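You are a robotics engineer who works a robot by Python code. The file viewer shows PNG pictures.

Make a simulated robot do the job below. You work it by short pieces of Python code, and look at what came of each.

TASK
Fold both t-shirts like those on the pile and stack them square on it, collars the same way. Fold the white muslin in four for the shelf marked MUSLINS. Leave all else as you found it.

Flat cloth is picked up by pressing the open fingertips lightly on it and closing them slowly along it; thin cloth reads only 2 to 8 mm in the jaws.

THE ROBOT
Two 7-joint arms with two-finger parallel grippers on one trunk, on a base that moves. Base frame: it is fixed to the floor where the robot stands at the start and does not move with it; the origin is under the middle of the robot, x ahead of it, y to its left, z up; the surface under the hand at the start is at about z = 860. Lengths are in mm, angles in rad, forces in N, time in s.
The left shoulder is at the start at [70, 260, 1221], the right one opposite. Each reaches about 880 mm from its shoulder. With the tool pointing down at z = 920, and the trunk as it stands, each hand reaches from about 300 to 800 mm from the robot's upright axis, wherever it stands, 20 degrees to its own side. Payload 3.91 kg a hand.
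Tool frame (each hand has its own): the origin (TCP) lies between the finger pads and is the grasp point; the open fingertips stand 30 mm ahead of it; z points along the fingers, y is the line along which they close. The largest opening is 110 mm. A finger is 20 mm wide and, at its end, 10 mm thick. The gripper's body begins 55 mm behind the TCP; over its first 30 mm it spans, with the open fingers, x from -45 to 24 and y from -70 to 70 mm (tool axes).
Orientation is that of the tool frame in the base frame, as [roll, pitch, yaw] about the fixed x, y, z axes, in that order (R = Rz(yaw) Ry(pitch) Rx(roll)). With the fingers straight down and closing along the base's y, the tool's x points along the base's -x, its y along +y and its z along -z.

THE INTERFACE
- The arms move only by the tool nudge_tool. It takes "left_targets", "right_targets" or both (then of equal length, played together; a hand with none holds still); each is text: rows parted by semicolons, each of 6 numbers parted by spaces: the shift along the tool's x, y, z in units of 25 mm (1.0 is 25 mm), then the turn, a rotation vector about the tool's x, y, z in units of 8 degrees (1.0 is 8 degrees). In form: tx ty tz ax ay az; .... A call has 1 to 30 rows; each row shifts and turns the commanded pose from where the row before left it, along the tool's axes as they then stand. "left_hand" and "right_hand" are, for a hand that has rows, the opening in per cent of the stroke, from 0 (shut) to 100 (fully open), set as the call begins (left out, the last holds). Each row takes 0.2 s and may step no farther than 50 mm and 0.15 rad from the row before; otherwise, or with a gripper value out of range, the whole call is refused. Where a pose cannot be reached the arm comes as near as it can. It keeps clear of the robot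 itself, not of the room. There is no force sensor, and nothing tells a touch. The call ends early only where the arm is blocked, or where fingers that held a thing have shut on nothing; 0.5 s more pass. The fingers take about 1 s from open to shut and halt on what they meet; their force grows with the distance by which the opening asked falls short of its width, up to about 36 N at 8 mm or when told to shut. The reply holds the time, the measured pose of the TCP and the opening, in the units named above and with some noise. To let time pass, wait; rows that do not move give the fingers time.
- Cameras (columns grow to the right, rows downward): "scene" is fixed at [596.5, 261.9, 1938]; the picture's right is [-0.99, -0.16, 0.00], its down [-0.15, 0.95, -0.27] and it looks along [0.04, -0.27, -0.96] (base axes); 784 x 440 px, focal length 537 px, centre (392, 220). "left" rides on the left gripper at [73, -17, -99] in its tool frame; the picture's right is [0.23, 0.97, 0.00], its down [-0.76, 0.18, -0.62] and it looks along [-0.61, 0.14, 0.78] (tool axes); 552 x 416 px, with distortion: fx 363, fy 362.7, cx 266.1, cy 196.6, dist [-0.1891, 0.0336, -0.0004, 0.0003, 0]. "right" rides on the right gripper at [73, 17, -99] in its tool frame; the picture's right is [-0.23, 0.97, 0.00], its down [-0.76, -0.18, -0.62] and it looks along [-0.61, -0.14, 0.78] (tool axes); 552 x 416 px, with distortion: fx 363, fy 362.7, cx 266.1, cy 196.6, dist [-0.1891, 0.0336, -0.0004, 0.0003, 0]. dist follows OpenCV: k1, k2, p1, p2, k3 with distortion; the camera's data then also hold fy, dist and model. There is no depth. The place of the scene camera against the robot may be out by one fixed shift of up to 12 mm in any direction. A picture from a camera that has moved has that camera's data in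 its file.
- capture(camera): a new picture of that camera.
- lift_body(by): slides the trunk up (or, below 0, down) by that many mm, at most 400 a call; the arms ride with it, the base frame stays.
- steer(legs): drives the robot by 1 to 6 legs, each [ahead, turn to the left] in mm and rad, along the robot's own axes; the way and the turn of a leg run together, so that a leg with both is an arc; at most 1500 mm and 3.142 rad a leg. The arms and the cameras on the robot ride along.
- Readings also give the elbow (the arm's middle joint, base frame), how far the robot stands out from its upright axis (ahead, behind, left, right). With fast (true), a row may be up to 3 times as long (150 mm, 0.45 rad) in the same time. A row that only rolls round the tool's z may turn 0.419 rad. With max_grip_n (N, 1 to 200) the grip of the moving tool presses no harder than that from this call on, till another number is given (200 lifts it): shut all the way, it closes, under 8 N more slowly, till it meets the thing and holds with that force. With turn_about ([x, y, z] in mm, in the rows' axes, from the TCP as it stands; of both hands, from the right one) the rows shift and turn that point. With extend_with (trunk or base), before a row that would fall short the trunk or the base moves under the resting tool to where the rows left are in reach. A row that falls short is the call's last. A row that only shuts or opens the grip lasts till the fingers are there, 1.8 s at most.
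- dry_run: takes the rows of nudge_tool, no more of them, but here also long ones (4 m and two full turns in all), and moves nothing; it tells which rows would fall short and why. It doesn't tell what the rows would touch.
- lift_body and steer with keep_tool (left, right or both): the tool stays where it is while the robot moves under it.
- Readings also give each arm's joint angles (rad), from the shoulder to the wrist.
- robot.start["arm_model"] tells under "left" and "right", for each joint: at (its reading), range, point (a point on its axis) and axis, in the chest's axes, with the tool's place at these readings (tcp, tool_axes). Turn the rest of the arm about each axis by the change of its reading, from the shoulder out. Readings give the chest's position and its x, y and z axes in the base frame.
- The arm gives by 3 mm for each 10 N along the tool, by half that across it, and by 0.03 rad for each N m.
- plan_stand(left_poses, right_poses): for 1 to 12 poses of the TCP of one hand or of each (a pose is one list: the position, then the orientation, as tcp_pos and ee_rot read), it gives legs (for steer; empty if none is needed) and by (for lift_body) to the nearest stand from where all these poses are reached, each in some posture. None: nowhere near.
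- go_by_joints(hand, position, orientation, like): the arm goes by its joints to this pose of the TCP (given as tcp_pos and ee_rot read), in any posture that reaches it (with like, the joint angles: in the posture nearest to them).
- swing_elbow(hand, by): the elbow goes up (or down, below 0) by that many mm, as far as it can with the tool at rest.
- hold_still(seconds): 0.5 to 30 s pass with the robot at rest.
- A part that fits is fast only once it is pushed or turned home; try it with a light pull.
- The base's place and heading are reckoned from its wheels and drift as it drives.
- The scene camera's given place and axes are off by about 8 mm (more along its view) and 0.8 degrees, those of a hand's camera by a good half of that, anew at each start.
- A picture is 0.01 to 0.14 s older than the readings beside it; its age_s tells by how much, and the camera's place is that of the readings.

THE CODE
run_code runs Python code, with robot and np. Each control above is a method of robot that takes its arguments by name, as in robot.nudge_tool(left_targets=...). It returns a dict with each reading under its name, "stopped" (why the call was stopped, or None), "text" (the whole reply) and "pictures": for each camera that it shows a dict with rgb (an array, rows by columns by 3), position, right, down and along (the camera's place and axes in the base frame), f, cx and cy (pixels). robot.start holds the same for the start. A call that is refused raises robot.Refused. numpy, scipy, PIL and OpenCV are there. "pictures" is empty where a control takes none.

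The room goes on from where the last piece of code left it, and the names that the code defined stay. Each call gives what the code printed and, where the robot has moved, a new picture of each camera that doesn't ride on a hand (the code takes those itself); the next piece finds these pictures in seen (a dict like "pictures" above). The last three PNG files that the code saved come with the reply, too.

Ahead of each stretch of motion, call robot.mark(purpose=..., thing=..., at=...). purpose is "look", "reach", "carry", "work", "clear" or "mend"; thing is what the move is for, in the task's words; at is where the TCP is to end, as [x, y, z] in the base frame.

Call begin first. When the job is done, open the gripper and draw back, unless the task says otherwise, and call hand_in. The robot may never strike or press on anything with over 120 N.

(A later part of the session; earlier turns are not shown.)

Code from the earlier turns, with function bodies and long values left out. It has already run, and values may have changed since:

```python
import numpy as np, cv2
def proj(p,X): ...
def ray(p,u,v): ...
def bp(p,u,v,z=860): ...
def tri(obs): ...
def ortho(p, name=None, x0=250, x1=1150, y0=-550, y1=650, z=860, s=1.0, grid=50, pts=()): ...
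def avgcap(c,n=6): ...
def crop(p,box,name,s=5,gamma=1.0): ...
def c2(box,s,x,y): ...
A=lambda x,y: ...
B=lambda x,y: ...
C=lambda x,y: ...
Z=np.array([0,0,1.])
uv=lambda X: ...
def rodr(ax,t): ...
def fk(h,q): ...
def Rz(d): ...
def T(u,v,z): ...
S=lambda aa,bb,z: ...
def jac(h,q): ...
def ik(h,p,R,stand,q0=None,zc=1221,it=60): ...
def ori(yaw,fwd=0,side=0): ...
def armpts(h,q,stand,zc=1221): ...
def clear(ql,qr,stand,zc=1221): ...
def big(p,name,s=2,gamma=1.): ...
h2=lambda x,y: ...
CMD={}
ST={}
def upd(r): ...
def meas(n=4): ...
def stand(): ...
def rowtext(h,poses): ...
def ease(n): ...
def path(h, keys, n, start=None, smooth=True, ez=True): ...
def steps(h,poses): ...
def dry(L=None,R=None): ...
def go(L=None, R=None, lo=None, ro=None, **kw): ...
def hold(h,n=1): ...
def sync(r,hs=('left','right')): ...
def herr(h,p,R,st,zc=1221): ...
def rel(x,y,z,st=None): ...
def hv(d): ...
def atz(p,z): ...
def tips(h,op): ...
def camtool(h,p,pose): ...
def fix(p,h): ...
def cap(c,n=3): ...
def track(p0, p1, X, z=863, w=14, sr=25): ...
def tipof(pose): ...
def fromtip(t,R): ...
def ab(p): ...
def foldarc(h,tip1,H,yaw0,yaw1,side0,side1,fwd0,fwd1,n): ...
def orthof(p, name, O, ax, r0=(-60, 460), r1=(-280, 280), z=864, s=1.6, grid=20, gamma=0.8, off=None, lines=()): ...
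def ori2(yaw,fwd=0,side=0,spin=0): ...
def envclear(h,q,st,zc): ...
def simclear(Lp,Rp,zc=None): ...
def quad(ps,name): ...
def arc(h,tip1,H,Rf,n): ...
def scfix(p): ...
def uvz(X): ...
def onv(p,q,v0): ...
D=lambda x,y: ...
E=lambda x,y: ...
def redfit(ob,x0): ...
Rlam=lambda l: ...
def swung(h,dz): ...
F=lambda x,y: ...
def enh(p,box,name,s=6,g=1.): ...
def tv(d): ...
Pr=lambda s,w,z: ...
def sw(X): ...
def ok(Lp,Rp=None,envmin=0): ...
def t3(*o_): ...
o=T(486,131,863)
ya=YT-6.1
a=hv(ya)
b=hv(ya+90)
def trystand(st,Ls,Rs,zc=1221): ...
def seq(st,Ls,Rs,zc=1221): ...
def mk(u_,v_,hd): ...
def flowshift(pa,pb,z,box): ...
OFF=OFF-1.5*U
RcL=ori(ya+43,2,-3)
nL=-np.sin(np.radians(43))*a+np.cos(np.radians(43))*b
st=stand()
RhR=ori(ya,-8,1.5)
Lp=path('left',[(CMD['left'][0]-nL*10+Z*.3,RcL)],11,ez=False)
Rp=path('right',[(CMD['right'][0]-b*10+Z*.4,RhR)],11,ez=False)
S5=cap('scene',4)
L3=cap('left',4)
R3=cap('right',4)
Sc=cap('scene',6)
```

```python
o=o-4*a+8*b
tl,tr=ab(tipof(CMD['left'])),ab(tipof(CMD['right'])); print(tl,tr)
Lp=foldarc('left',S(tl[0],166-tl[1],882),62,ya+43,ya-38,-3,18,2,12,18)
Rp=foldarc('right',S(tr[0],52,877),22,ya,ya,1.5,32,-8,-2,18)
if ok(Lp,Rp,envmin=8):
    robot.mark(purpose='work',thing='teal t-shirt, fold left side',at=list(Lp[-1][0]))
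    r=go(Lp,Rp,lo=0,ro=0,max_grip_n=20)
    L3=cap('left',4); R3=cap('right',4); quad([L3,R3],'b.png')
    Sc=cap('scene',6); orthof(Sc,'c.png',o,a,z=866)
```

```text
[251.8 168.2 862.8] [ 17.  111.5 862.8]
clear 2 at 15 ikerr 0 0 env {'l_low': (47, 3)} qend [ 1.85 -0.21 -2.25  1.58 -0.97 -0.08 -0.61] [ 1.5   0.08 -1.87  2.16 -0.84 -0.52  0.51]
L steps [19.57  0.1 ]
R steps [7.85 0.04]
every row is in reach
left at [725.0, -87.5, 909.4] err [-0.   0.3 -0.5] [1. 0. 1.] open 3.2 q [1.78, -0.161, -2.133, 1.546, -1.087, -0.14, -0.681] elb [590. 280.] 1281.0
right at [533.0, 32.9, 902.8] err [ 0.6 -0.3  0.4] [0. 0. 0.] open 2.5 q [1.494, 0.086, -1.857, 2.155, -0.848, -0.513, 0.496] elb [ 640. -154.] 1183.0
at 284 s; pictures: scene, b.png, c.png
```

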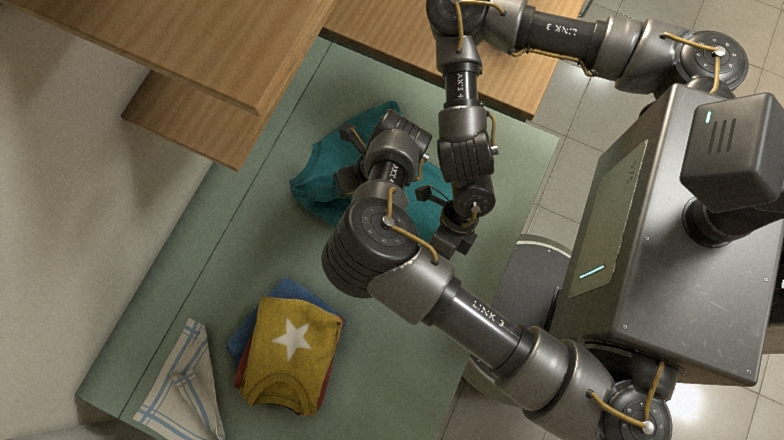

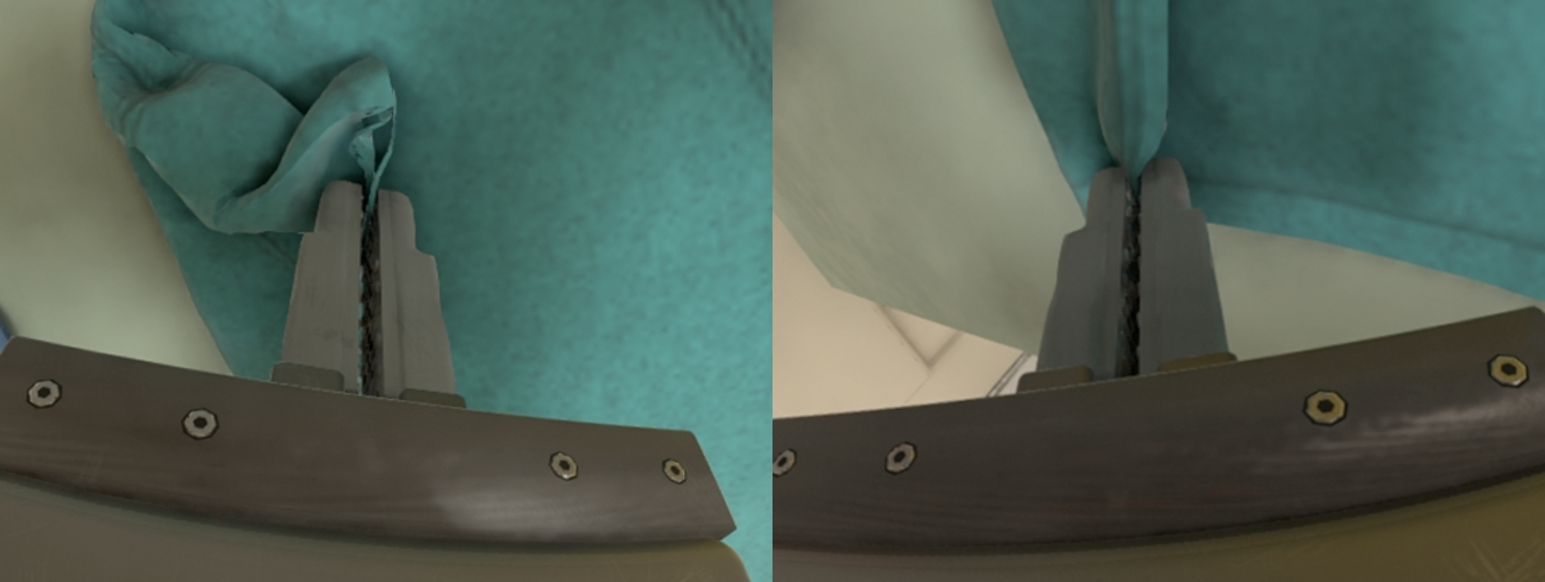

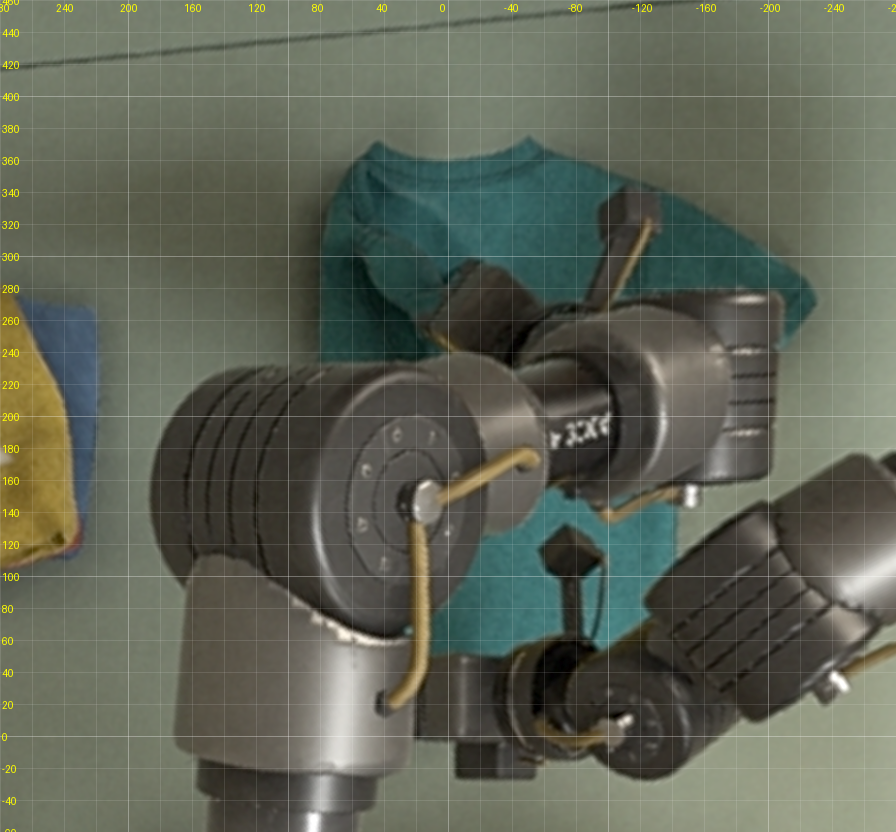

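```python
orthof(L3,'a.png',o,a,r0=(120,380),r1=(-100,140),z=870,s=3.6,gamma=.75)
orthof(R3,'b.png',o,a,r0=(-40,120),r1=(-60,140),z=868,s=4,gamma=.75)
```

```text
at 284 s; pictures: a.png, b.png
```

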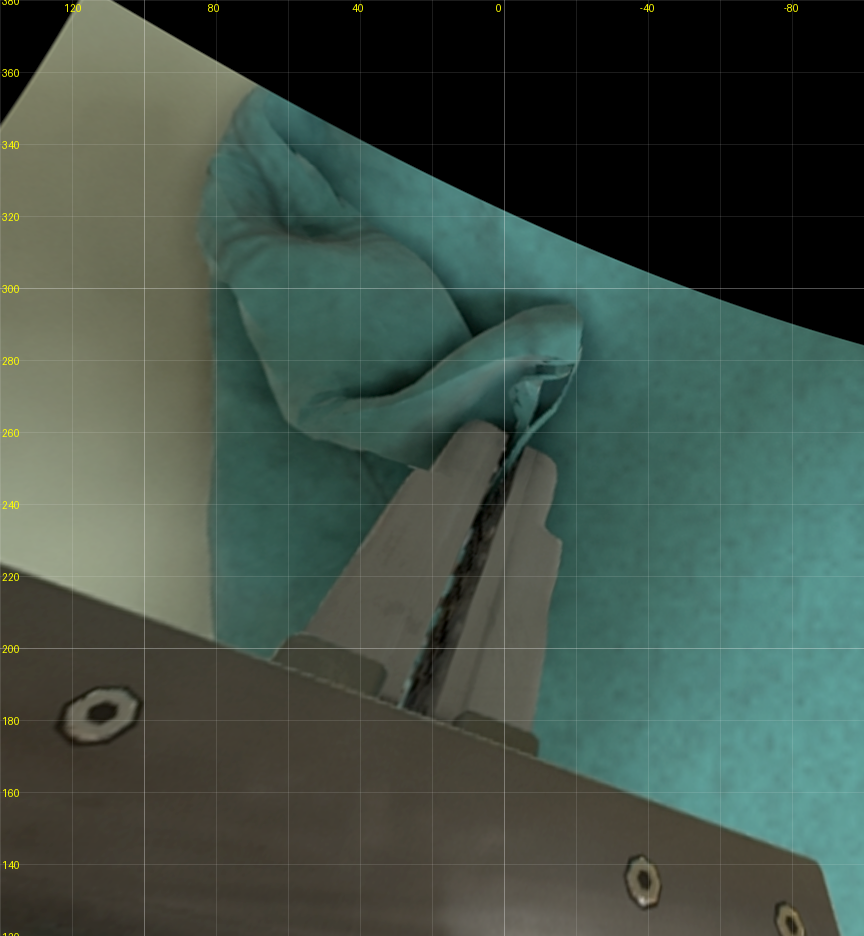

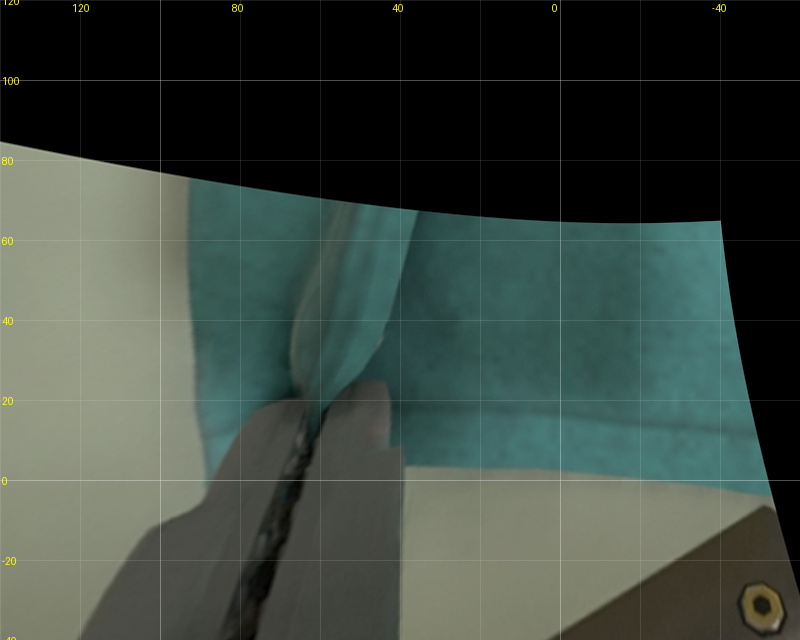

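```python
def ok(Lp,Rp=None,envmin=0,cmin=8):
    import io,contextlib
    s=io.StringIO()
    with contextlib.redirect_stdout(s): out=simclear(Lp,Rp)
    print(s.getvalue().strip()); env=eval(s.getvalue().split('env')[1].split('qend')[0])
    g=all(d>=envmin for d,i in env.values())
    if min(x[0] for x in out)<cmin: print('ARMS too close',[x[0] for x in out]); g=False
    for h,P in(('left',Lp),('right',Rp)):
        if P:
            m=steps(h,P)
            if m[0]>49.9 or m[1]>.149 or len(P)>30: print('STEP too big',h,m,len(P)); g=False
    return ('every row is in reach' in dry(Lp,Rp)) and g
Rl=CMD['left'][1]
Lp=path('left',[(*fromtip(S(256,-12,884),ori(ya-38,12,14)),2),(*fromtip(S(250,-42,887),ori(ya-36,12,5)),6),(*fromtip(S(246,-40,918),ori(ya-28,12,0)),8.5),(*fromtip(S(190,40,965),ori(ya-12,6,-8)),14),(*fromtip(S(70,50,970),ori(ya,0,-6)),22)],22,ez=False)
Rp=path('right',[(*fromtip(S(17,47,879),ori(ya,-2,28)),2),(*fromtip(S(18,23,876),ori(ya,0,14)),5.5),(*fromtip(S(18,2,876),ori(ya,0,10)),8),(*fromtip(S(40,-100,945),ori(ya-8,0,10)),13),(*fromtip(S(235,-190,940),ori(ya-37,2,3)),22)],22,ez=False)
if ok(Lp,Rp,envmin=8):
    robot.mark(purpose='clear',thing='teal t-shirt, left side',at=list(Lp[-1][0]))
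    r=go(Lp,Rp,lo=28,ro=24)
    L3=cap('left',4); R3=cap('right',4); quad([L3,R3],'b.png')
    Sc=cap('scene',6); orthof(Sc,'c.png',o,a,z=866)
```

```text
clear 12 at 0 ikerr 0 0 env {'l_low': (82, 11)} qend [ 1.88  0.28 -1.8   2.21 -1.17  0.13  0.18] [ 1.86  0.46 -1.97  1.92 -1.21  0.09  0.71]
L steps [25.08  0.06]
R steps [31.98  0.07]
every row is in reach
left at [587.1, 29.9, 999.5] err [-0.1 -0.  -0.3] [-1. -2. -4.] open 28.2 q [1.871, 0.281, -1.794, 2.206, -1.185, 0.133, 0.164] elb [568. 441.] 1324.0
right at [649.4, -257.1, 969.9] err [-0.3 -0.4 -0. ] [ 2.  1. -4.] open 24.5 q [1.855, 0.457, -1.97, 1.908, -1.215, 0.093, 0.696] elb [ 615. -295.] 1308.0
at 289 s; pictures: scene, b.png, c.png
```

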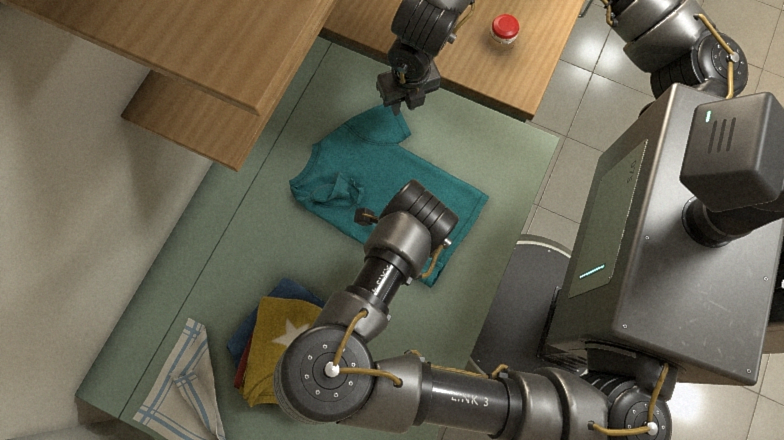

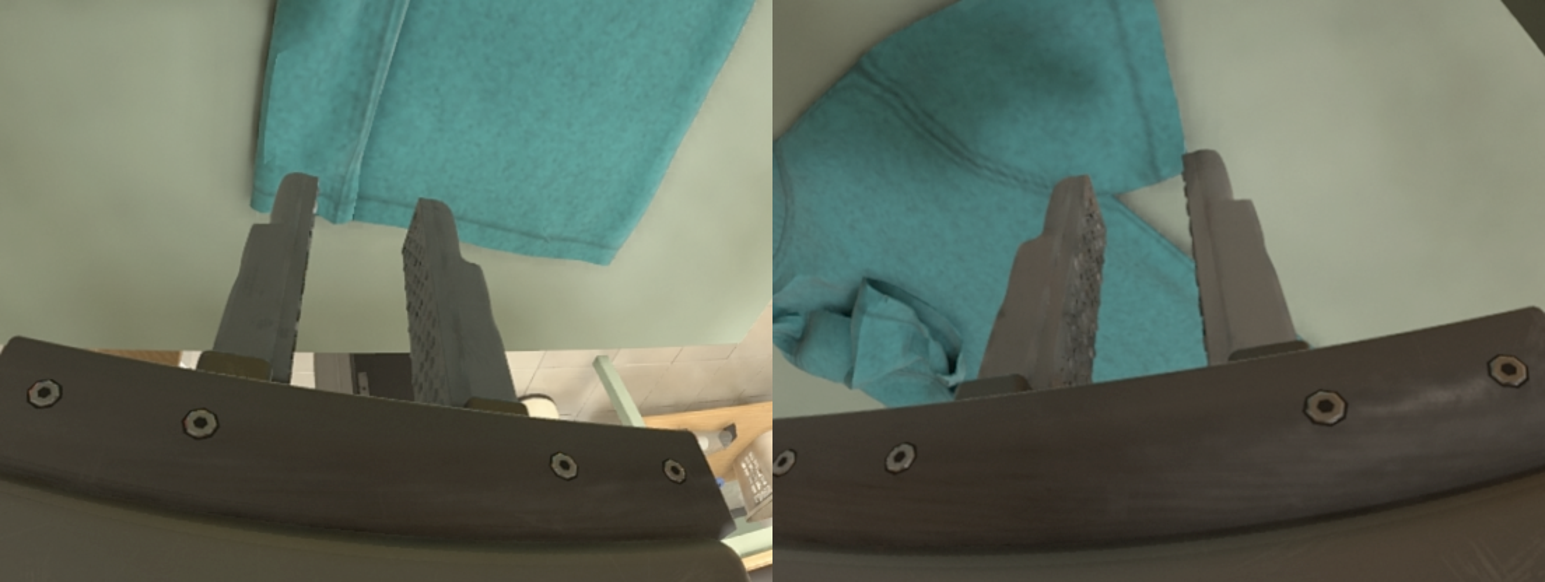

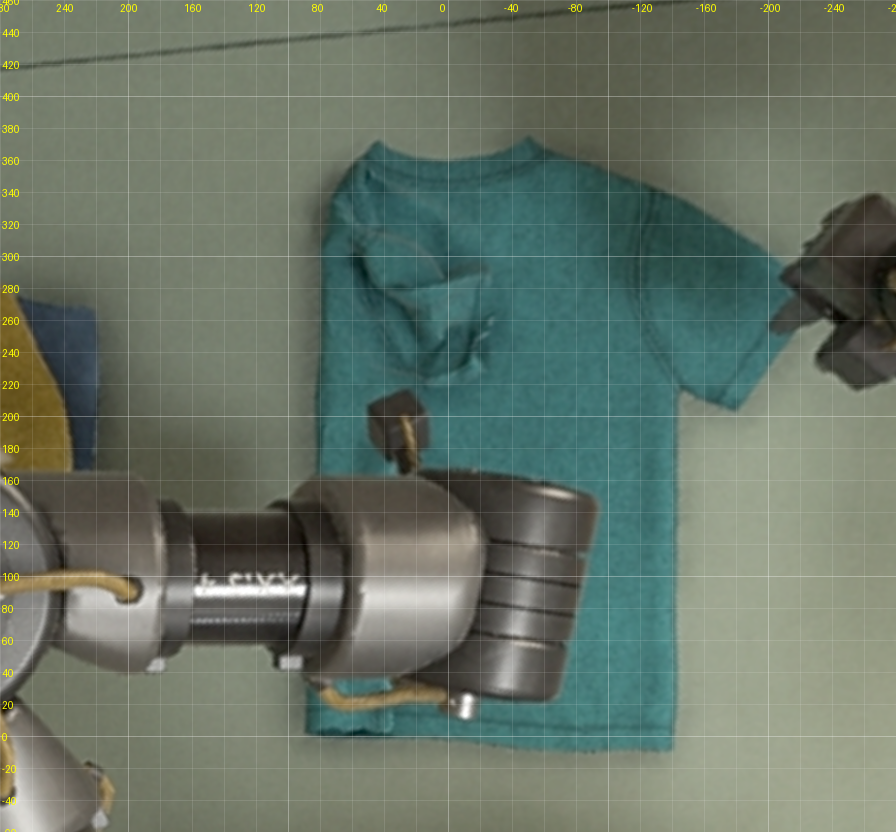

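```python
R3=cap('right',8); L3=cap('left',6); Sc=cap('scene',10)
crop(R3,(0,170,170,300),'a.png',6,.8); crop(Sc,(285,140,395,235),'c.png',9,.6)
orthof(R3,'b.png',o,a,r0=(160,380),r1=(-260,-60),z=866,s=4,gamma=.75)
for q in [(436,189),(460,150),(500,85),(180,150),(185,80)]: print(q,ab(bp(L3,*q,866)))
```

```text
(436, 189) [  -4.1 -143.2  866. ]
(460, 150) [  39.5 -144.1  866. ]
(500, 85) [ 103.1 -147.8  866. ]
(180, 150) [  0.1  86.2 866. ]
(185, 80) [ 55.7  88.  866. ]
at 289 s; pictures: a.png, c.png, b.png
```

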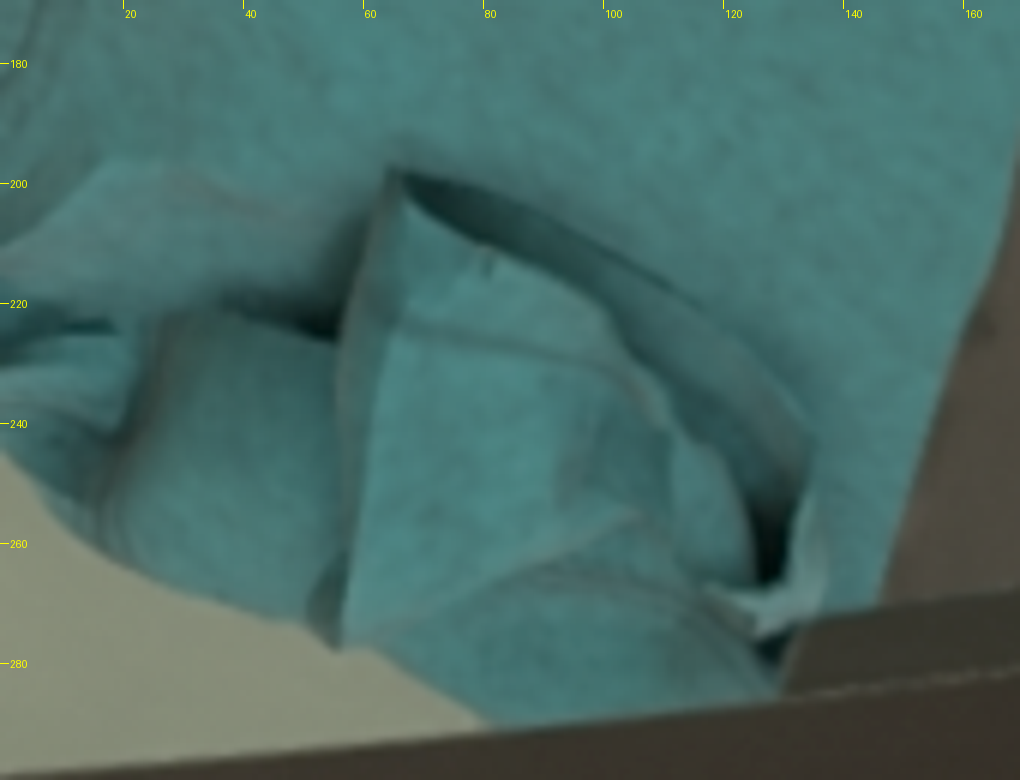

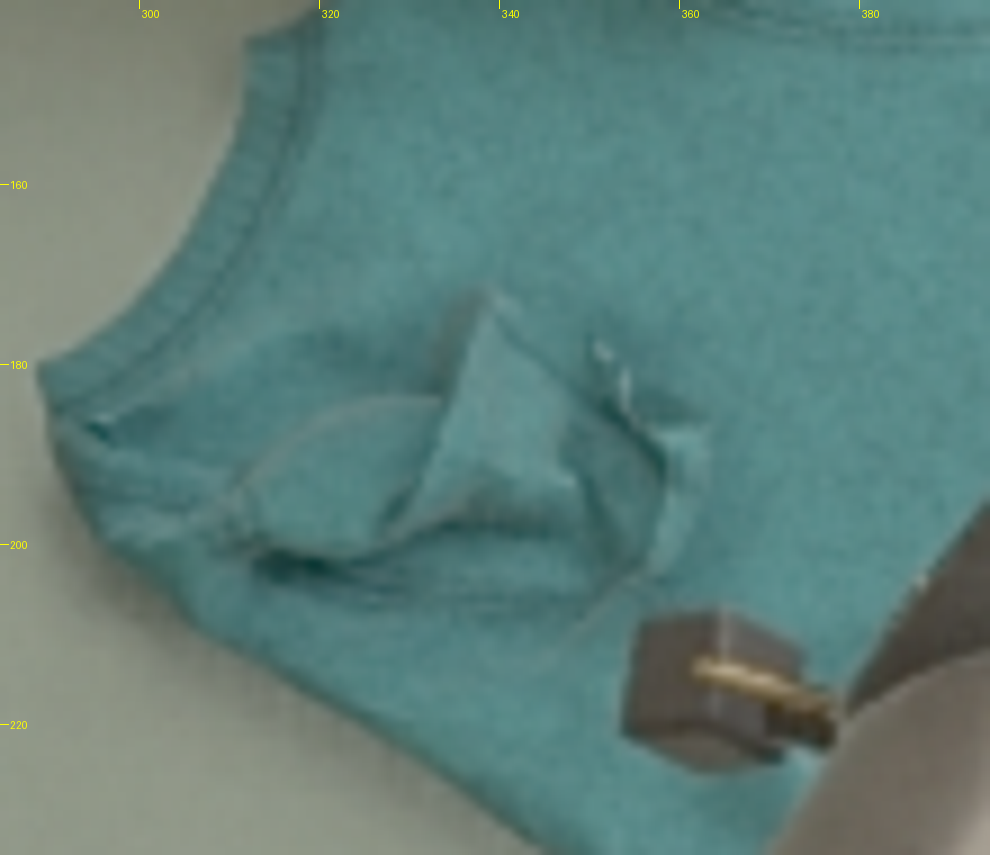

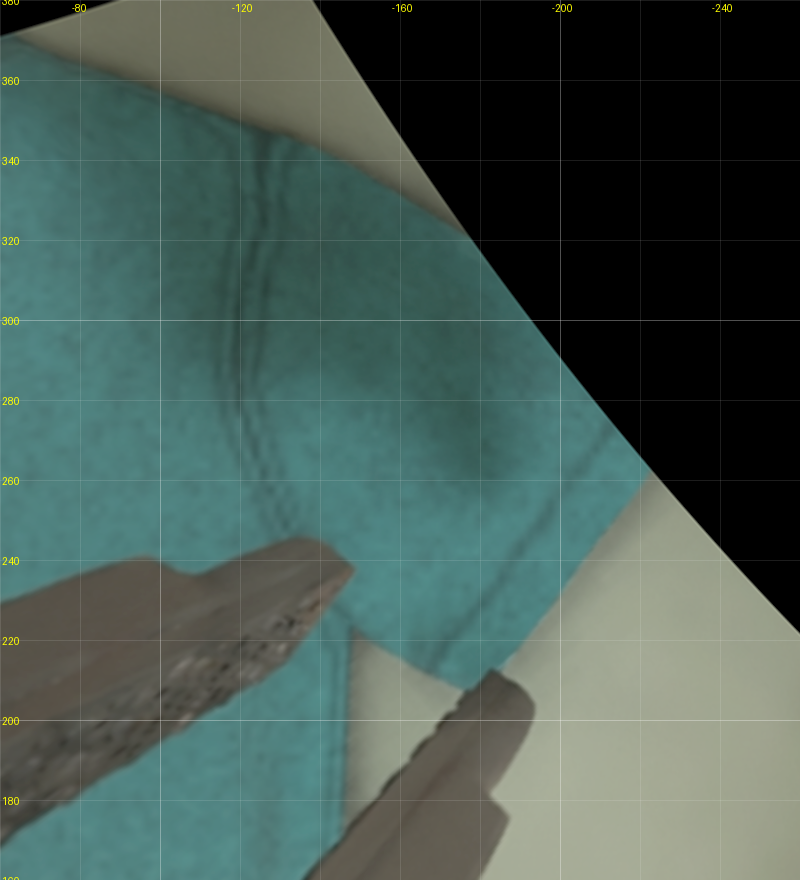

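```python
Sf=scfix(Sc)
def t3a(*o_):
    X,res=tri(list(o_)); return ab(X),res
print(t3a((Sf,339,171.5),(R3,65,197)),t3a((Sf,327,199.5),(R3,56,277)),t3a((Sf,348,193),(R3,105,255)),t3a((Sf,311,199),(R3,15,257)),t3a((Sf,363,187),(R3,137,265)))
```

```text
(array([293.7, -25.3, 871.7]), array([4.5, 4.5])) (array([272. ,  44.7, 894.3]), array([0.7, 0.7])) (array([246.9,   6.8, 876.4]), array([0.8, 0.8])) (array([307.1,  59.1, 887.8]), array([5.2, 5.2])) (array([224.1, -17.3, 887.8]), array([0.4, 0.4]))
at 289 s; pictures: none, as the robot has not moved
```

```python
RcR=ori(ya-39,2,3); RhL=ori(ya,0,2); nR=-np.sin(np.radians(39))*a-np.cos(np.radians(39))*b
Rp=path('right',[(*fromtip(S(248,-192,915),RcR),.5),(*fromtip(S(249.4,-192.3,882),RcR),.8),(*fromtip(S(249.4,-192.3,862.3),RcR),1)],13)
Lp=path('left',[(*fromtip(S(22,-85,925),ori(ya,0,-1)),.55),(*fromtip(S(10,-128,882),RhL),.82),(*fromtip(S(10,-128.5,861.8),RhL),1)],13)
if ok(Lp,Rp,envmin=8):
    robot.mark(purpose='reach',thing='teal t-shirt, right cuff and hem corner',at=list(Rp[-1][0]))
    r=go(Lp,Rp,lo=38,ro=38)
    L3=cap('left',4); R3=cap('right',4); quad([L3,R3],'b.png')
```

```text
clear 100 at 9 ikerr 0 0 env {'r_low': (75, 12)} qend [ 1.66 -0.38 -1.88  1.88 -1.25 -0.01  0.48] [ 1.7   0.44 -2.03  1.8  -1.13 -0.03  0.64]
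L steps [25.61  0.02]
R steps [11.24  0.01]
every row is in reach
left at [464.1, -118.2, 892.4] err [-0.3 -0.1  0.6] [1. 4. 2.] open 38.2 q [1.688, -0.384, -1.908, 1.876, -1.206, 0.01, 0.48] elb [571. 196.] 1249.0
right at [662.5, -264.5, 892.6] err [ 0.3 -0.5  0.4] [ 2.  5. -0.] open 37.4 q [1.709, 0.431, -2.042, 1.782, -1.121, -0.016, 0.628] elb [ 627. -286.] 1255.0
at 292 s; pictures: scene, b.png
```

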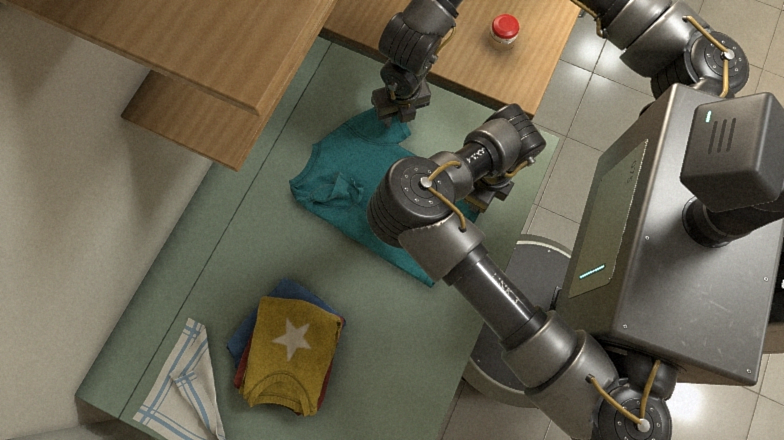

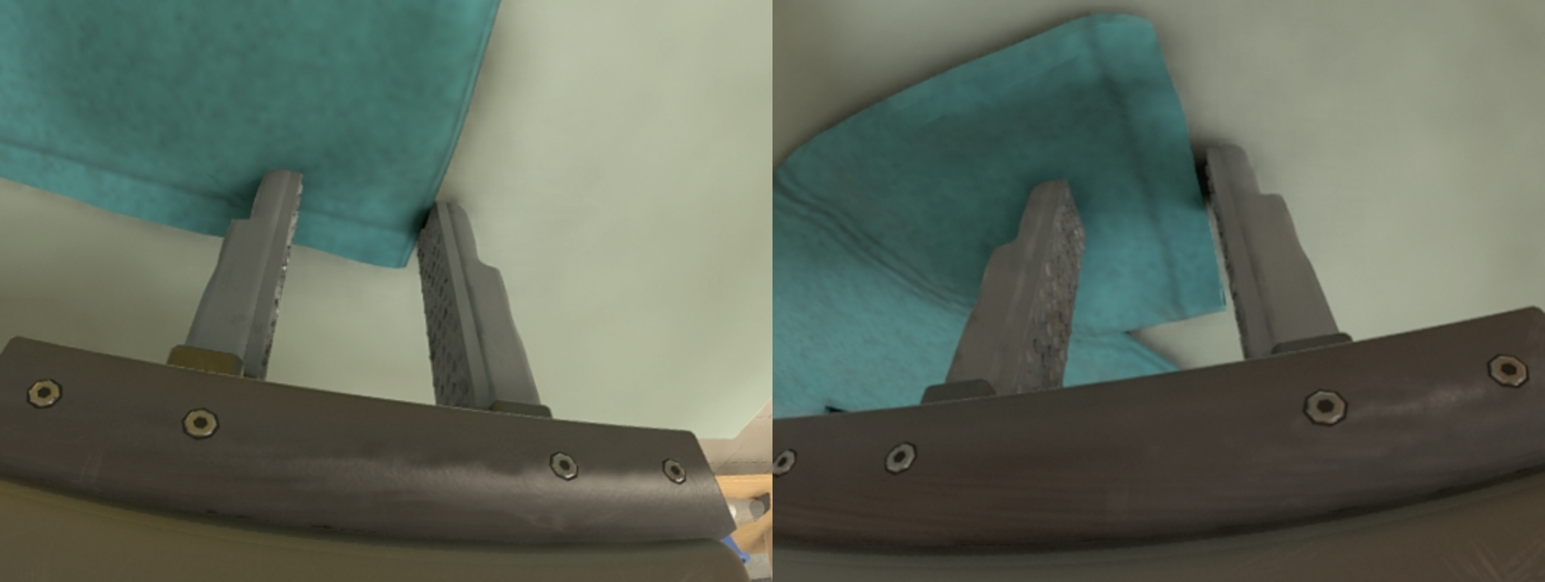

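```python
Lp=path('left',[(CMD['left'][0]+b*12-Z*.2,RhL)],12,ez=False); Rp=path('right',[(CMD['right'][0]-nR*12-Z*.3,RcR)],12,ez=False)
robot.mark(purpose='work',thing='teal t-shirt, pinch right cuff and hem corner',at=list(Rp[-1][0]))
S5=cap('scene',4)
r=go(Lp,Rp,lo=0,ro=0,max_grip_n=7)
L3=cap('left',4); R3=cap('right',4); quad([L3,R3],'b.png')
Sc=cap('scene',6); orthof(Sc,'c.png',o,a,z=866)
print(track(S5,Sc,S(372,45,0)-OFF),track(S5,Sc,S(0,87,0)-OFF))
```

```text
left at [468.4, -107.9, 892.6] err [-0.4 -1.   1. ] [-3.  1.  3.] open 5.2 q [1.686, -0.354, -1.909, 1.913, -1.204, -0.007, 0.485] elb [575. 206.] 1250.0
right at [672.9, -258.6, 892.4] err [ 0.2 -0.5  0.5] [ 4.  2. -0.] open 4.0 q [1.703, 0.407, -2.035, 1.735, -1.121, -0.002, 0.613] elb [ 630. -277.] 1253.0
(array([-0.5, -1.5,  0. ]), 0.98) (array([ 0. , -3.5,  0. ]), 0.66)
at 295 s; pictures: scene, b.png, c.png
```

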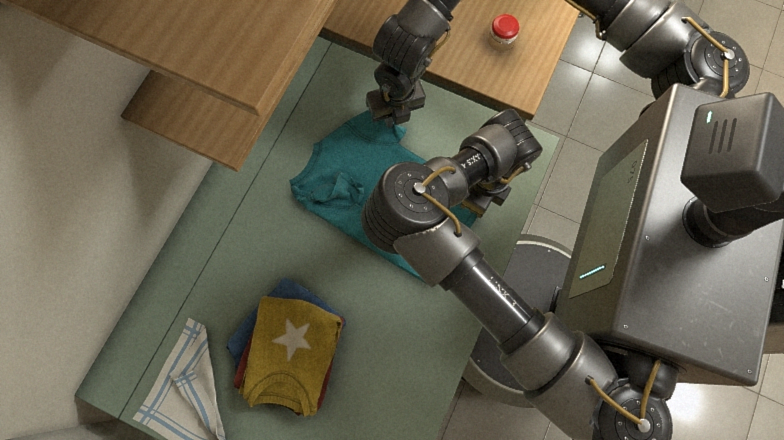

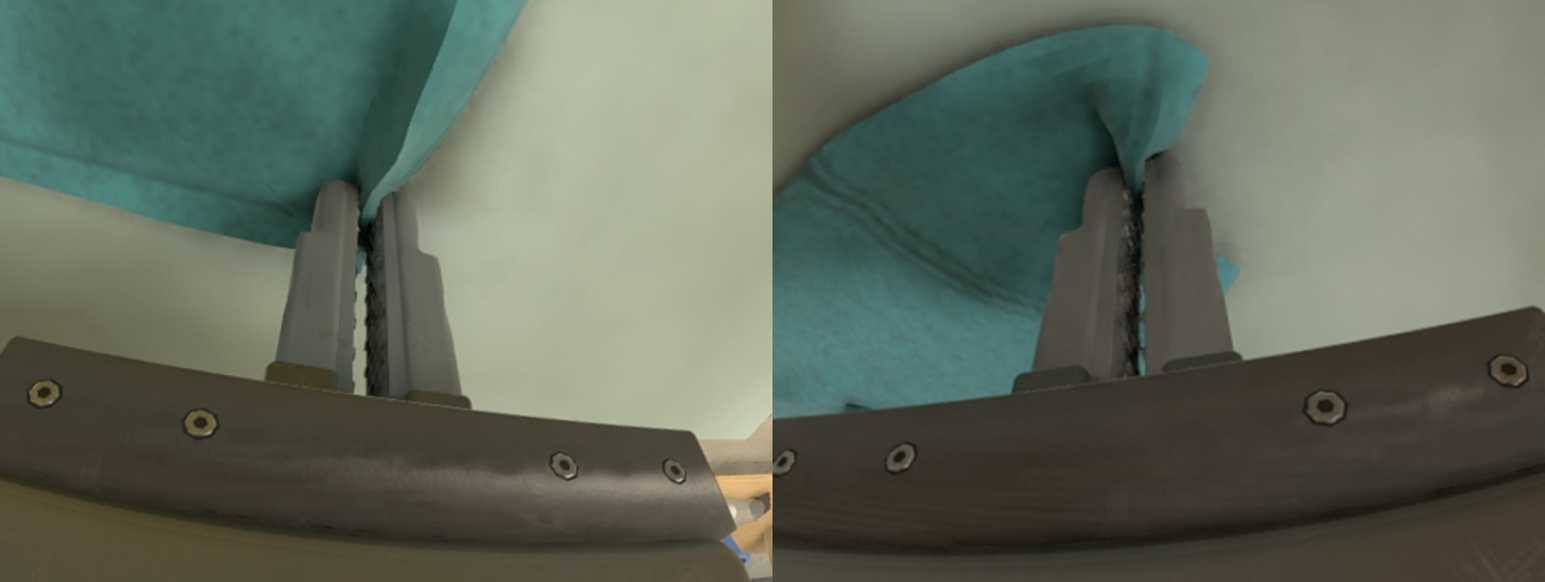

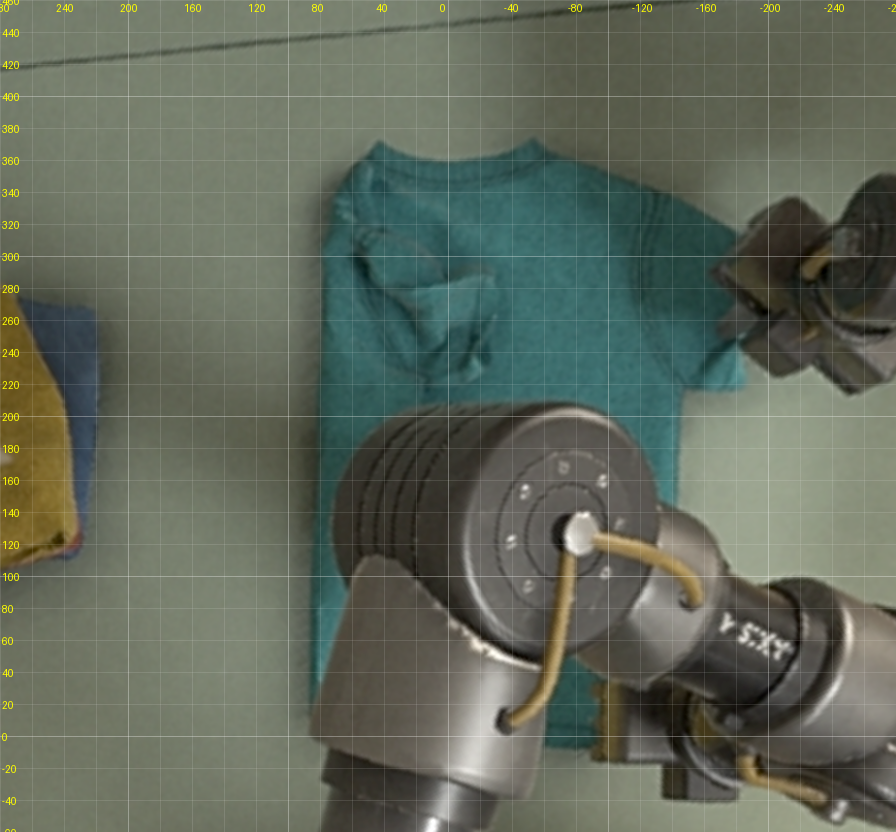

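```python
o=o-2.5*b
tl,tr=ab(tipof(CMD['left'])),ab(tipof(CMD['right'])); print(tl,tr)
Rp=foldarc('right',S(tr[0],-166-tr[1],891),66,ya-39,ya+35,3,-14,2,13,18)
Lp=foldarc('left',S(tl[0],-44,877),23,ya,ya,2,-30,0,-2,18)
if ok(Lp,Rp,envmin=8):
    robot.mark(purpose='work',thing='teal t-shirt, fold right side',at=list(Rp[-1][0]))
    r=go(Lp,Rp,lo=0,ro=0,max_grip_n=20)
    L3=cap('left',4); R3=cap('right',4)
    orthof(R3,'a.png',o,a,r0=(120,400),r1=(-140,120),z=872,s=3.4,gamma=.75)
    orthof(L3,'b.png',o,a,r0=(-40,120),r1=(-140,80),z=872,s=4,gamma=.75)
    Sc=cap('scene',6); orthof(Sc,'c.png',o,a,z=870)
```

```text
[  10.  -114.   861.6] [ 257.  -180.5  862. ]
clear 38 at 16 ikerr 0 0 env {'r_low': (67, 0)} qend [ 1.48  0.32 -1.84  2.28 -0.86 -0.28  0.04] [ 1.82 -0.23 -2.18  1.44 -1.1   0.04 -0.3 ]
L steps [9.08 0.04]
R steps [22.31  0.09]
every row is in reach
left at [501.6, -26.7, 902.2] err [ 0.4  0.5 -0.8] [ 1.  3. -2.] open 3.4 q [1.484, 0.33, -1.845, 2.264, -0.845, -0.267, 0.024] elb [575. 460.] 1180.0
right at [738.1, -71.3, 919.5] err [0.1 0.1 0.1] [ 2.  0. -1.] open 3.6 q [1.794, -0.213, -2.14, 1.412, -1.145, 0.014, -0.333] elb [612. -47.] 1285.0
at 299 s; pictures: scene, a.png, b.png, c.png
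```

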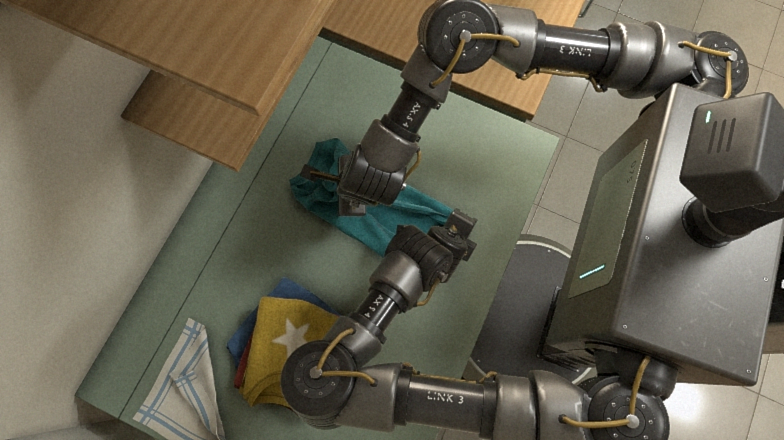

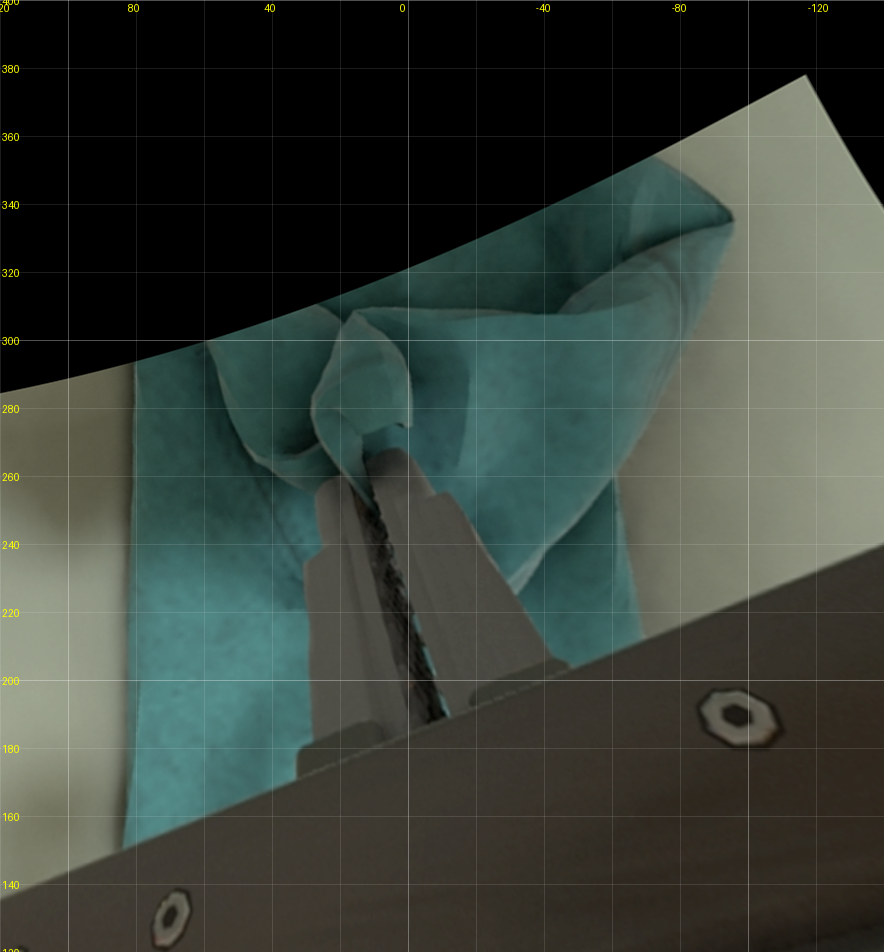

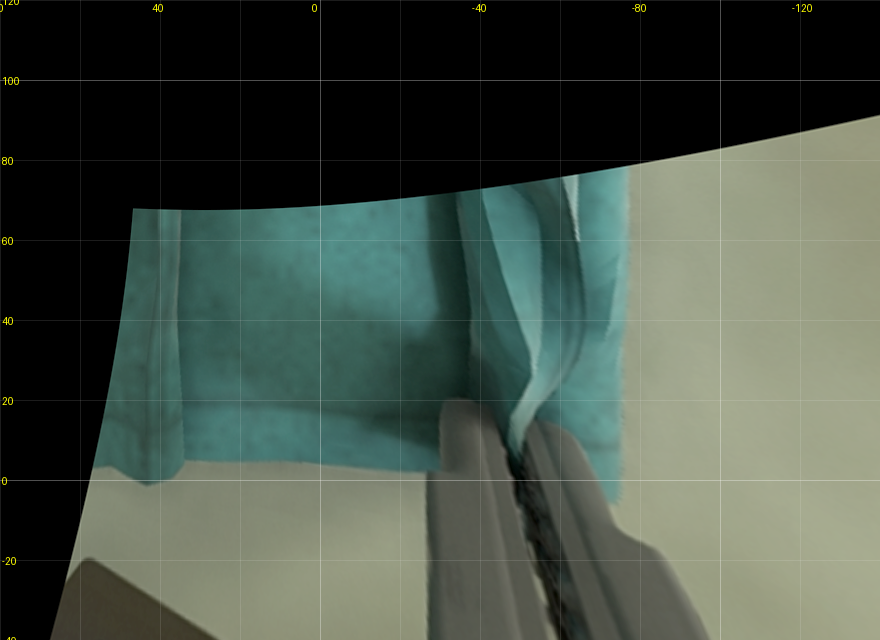

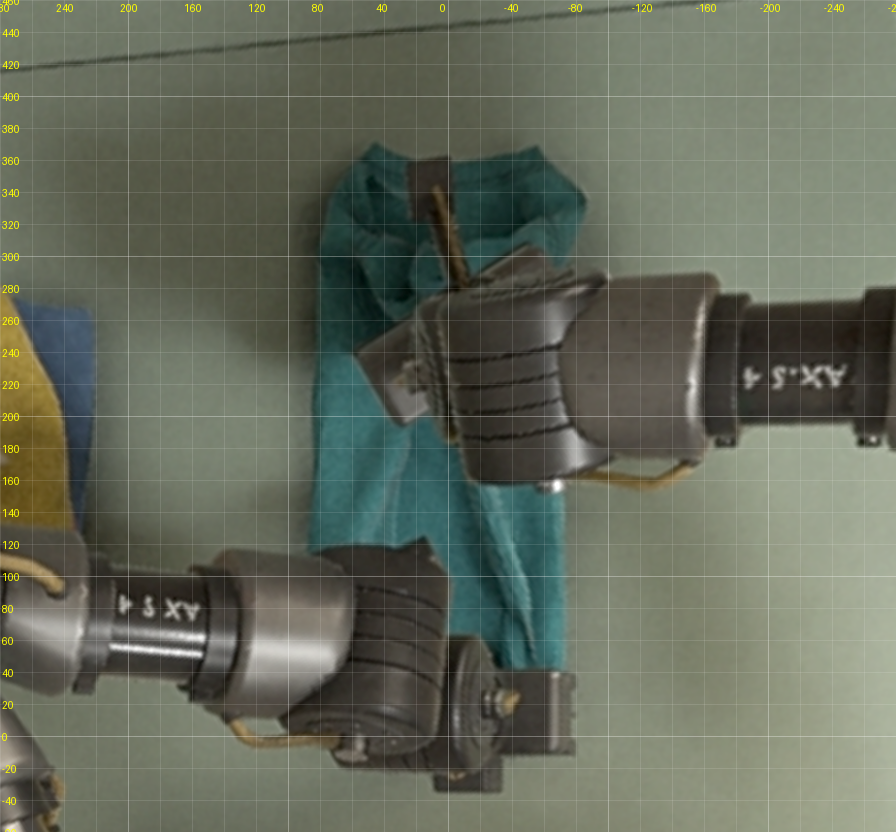

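```python
Rp=path('right',[fromtip(S(258,-10,885),ori(ya+35,13,-20))],5)
Lp=path('left',[fromtip(S(10,-50,875),CMD['left'][1])],5)
if ok(Lp,Rp,envmin=8):
    r=go(Lp,Rp)
    L3=cap('left',4); R3=cap('right',4)
    orthof(R3,'a.png',o,a,r0=(120,400),r1=(-140,120),z=872,s=3.4,gamma=.75)
    Sc=cap('scene',6); orthof(Sc,'c.png',o,a,z=870)
```

```text
clear 23 at 4 ikerr 0 0 env {} qend [ 1.48  0.31 -1.85  2.26 -0.85 -0.29  0.04] [ 1.79 -0.24 -2.18  1.46 -1.21 -0.03 -0.27]
L steps [1.6 0. ]
R steps [5.81 0.03]
every row is in reach
left at [499.1, -31.8, 900.7] err [ 0.1  0.9 -0.3] [1. 3. 0.] open 3.4 q [1.477, 0.312, -1.845, 2.257, -0.846, -0.276, 0.033] elb [577. 455.] 1178.0
right at [730.2, -91.5, 912.1] err [ 0.7  0.  -0.4] [-2.  3.  3.] open 3.6 q [1.787, -0.241, -2.182, 1.435, -1.208, -0.019, -0.286] elb [609. -39.] 1281.0
at 301 s; pictures: scene, a.png, c.png
```

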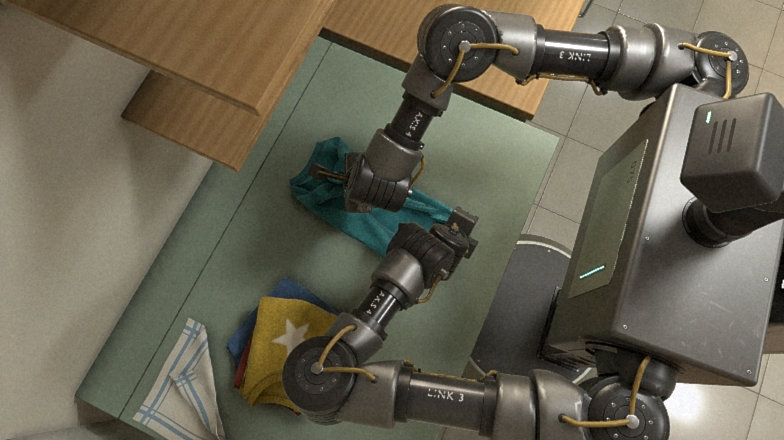

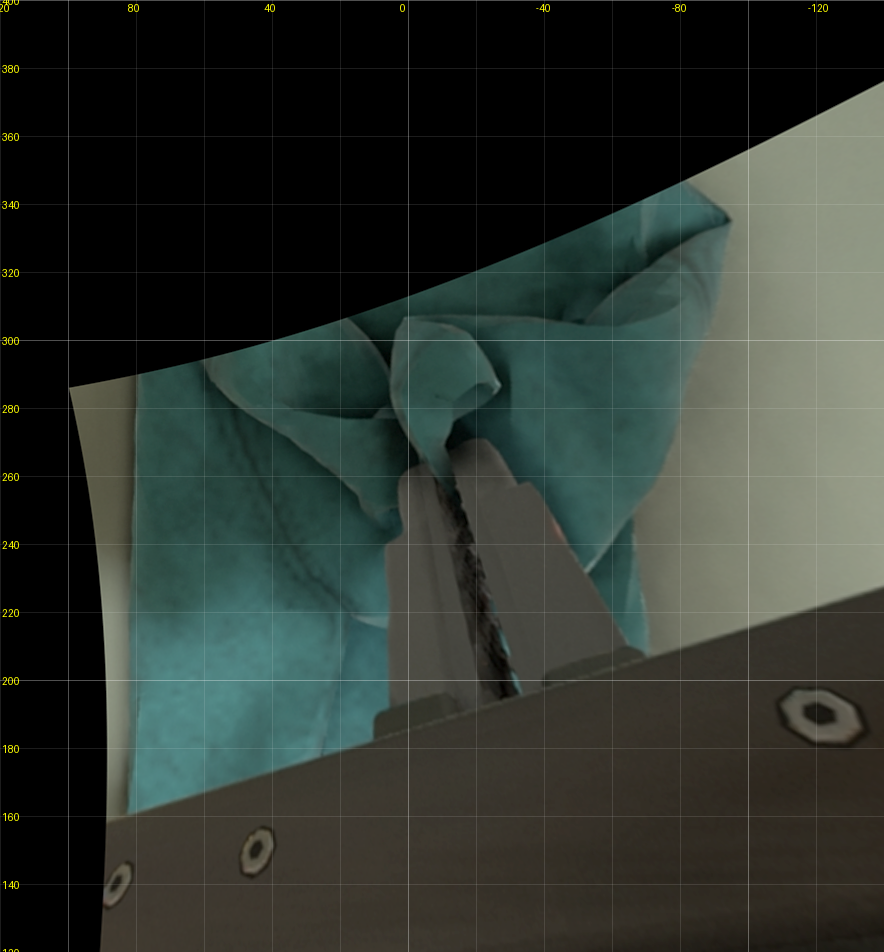

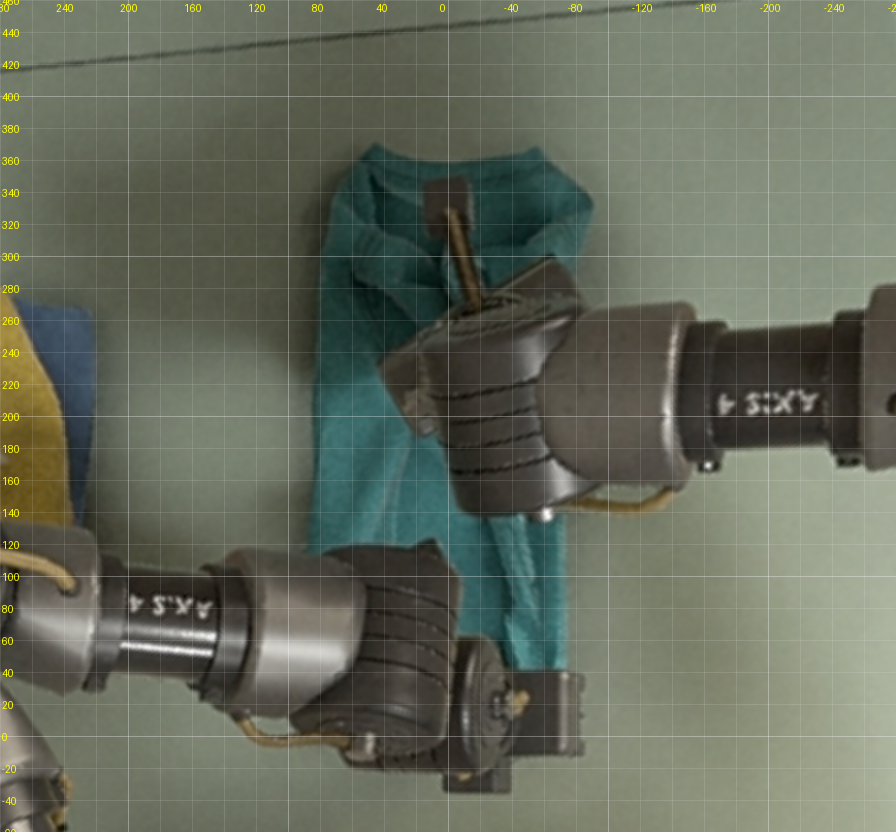

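```python
HL=ori2(ya,4,-12,90); HR=ori2(ya,4,12,-90)
Rp=path('right',[(*fromtip(S(258,-6,887),ori(ya+35,13,-18)),2),(*fromtip(S(250,32,891),ori(ya+32,12,-8)),6),(*fromtip(S(246,30,925),ori(ya+20,10,0)),8.5),(*fromtip(S(170,-50,960),ori2(ya,6,10,-25)),16),(*fromtip(S(14,-56,925),HR),28)],28,ez=False)
Lp=path('left',[(*fromtip(S(10,-48,877),ori(ya,-2,-26)),2),(*fromtip(S(11,-24,876),ori(ya,0,-12)),5.5),(*fromtip(S(11,-2,876),ori(ya,0,-8)),8),(*fromtip(S(12,45,930),ori2(ya,1,-12,22)),14),(*fromtip(S(14,66,925),HL),28)],28,ez=False)
if ok(Lp,Rp,envmin=8):
    robot.mark(purpose='clear',thing='teal t-shirt, right side',at=list(Rp[-1][0]))
    r=go(Lp,Rp,lo=26,ro=28)
    L3=cap('left',4); R3=cap('right',4); big(L3,'a.png',2,.8); big(R3,'b.png',2,.8)
    Sc=cap('scene',6); orthof(Sc,'c.png',o,a,z=872,r0=(-40,420),r1=(-200,200),s=2.2,gamma=.6)
```

```text
clear 21 at 1 ikerr 0 0 env {'r_low': (81, 10)} qend [ 1.81  0.35 -1.94  2.48 -1.03 -0.2   1.85] [ 1.73  0.01 -1.77  2.43 -1.27 -0.26  2.58]
L steps [16.2   0.08]
R steps [19.65  0.11]
every row is in reach
left at [539.3, 66.6, 953.4] err [ 0.1 -0.  -0.9] [1. 3. 3.] open 26.4 q [1.81, 0.354, -1.937, 2.464, -1.035, -0.195, 1.838] elb [566. 469.] 1297.0
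right at [490.4, -58.9, 954.0] err [ 0.5 -0.4 -0.3] [-0. -0. -5.] open 27.6 q [1.765, 0.007, -1.806, 2.423, -1.218, -0.26, 2.567] elb [ 632. -123.] 1287.0
at 307 s; pictures: scene, a.png, b.png, c.png
```

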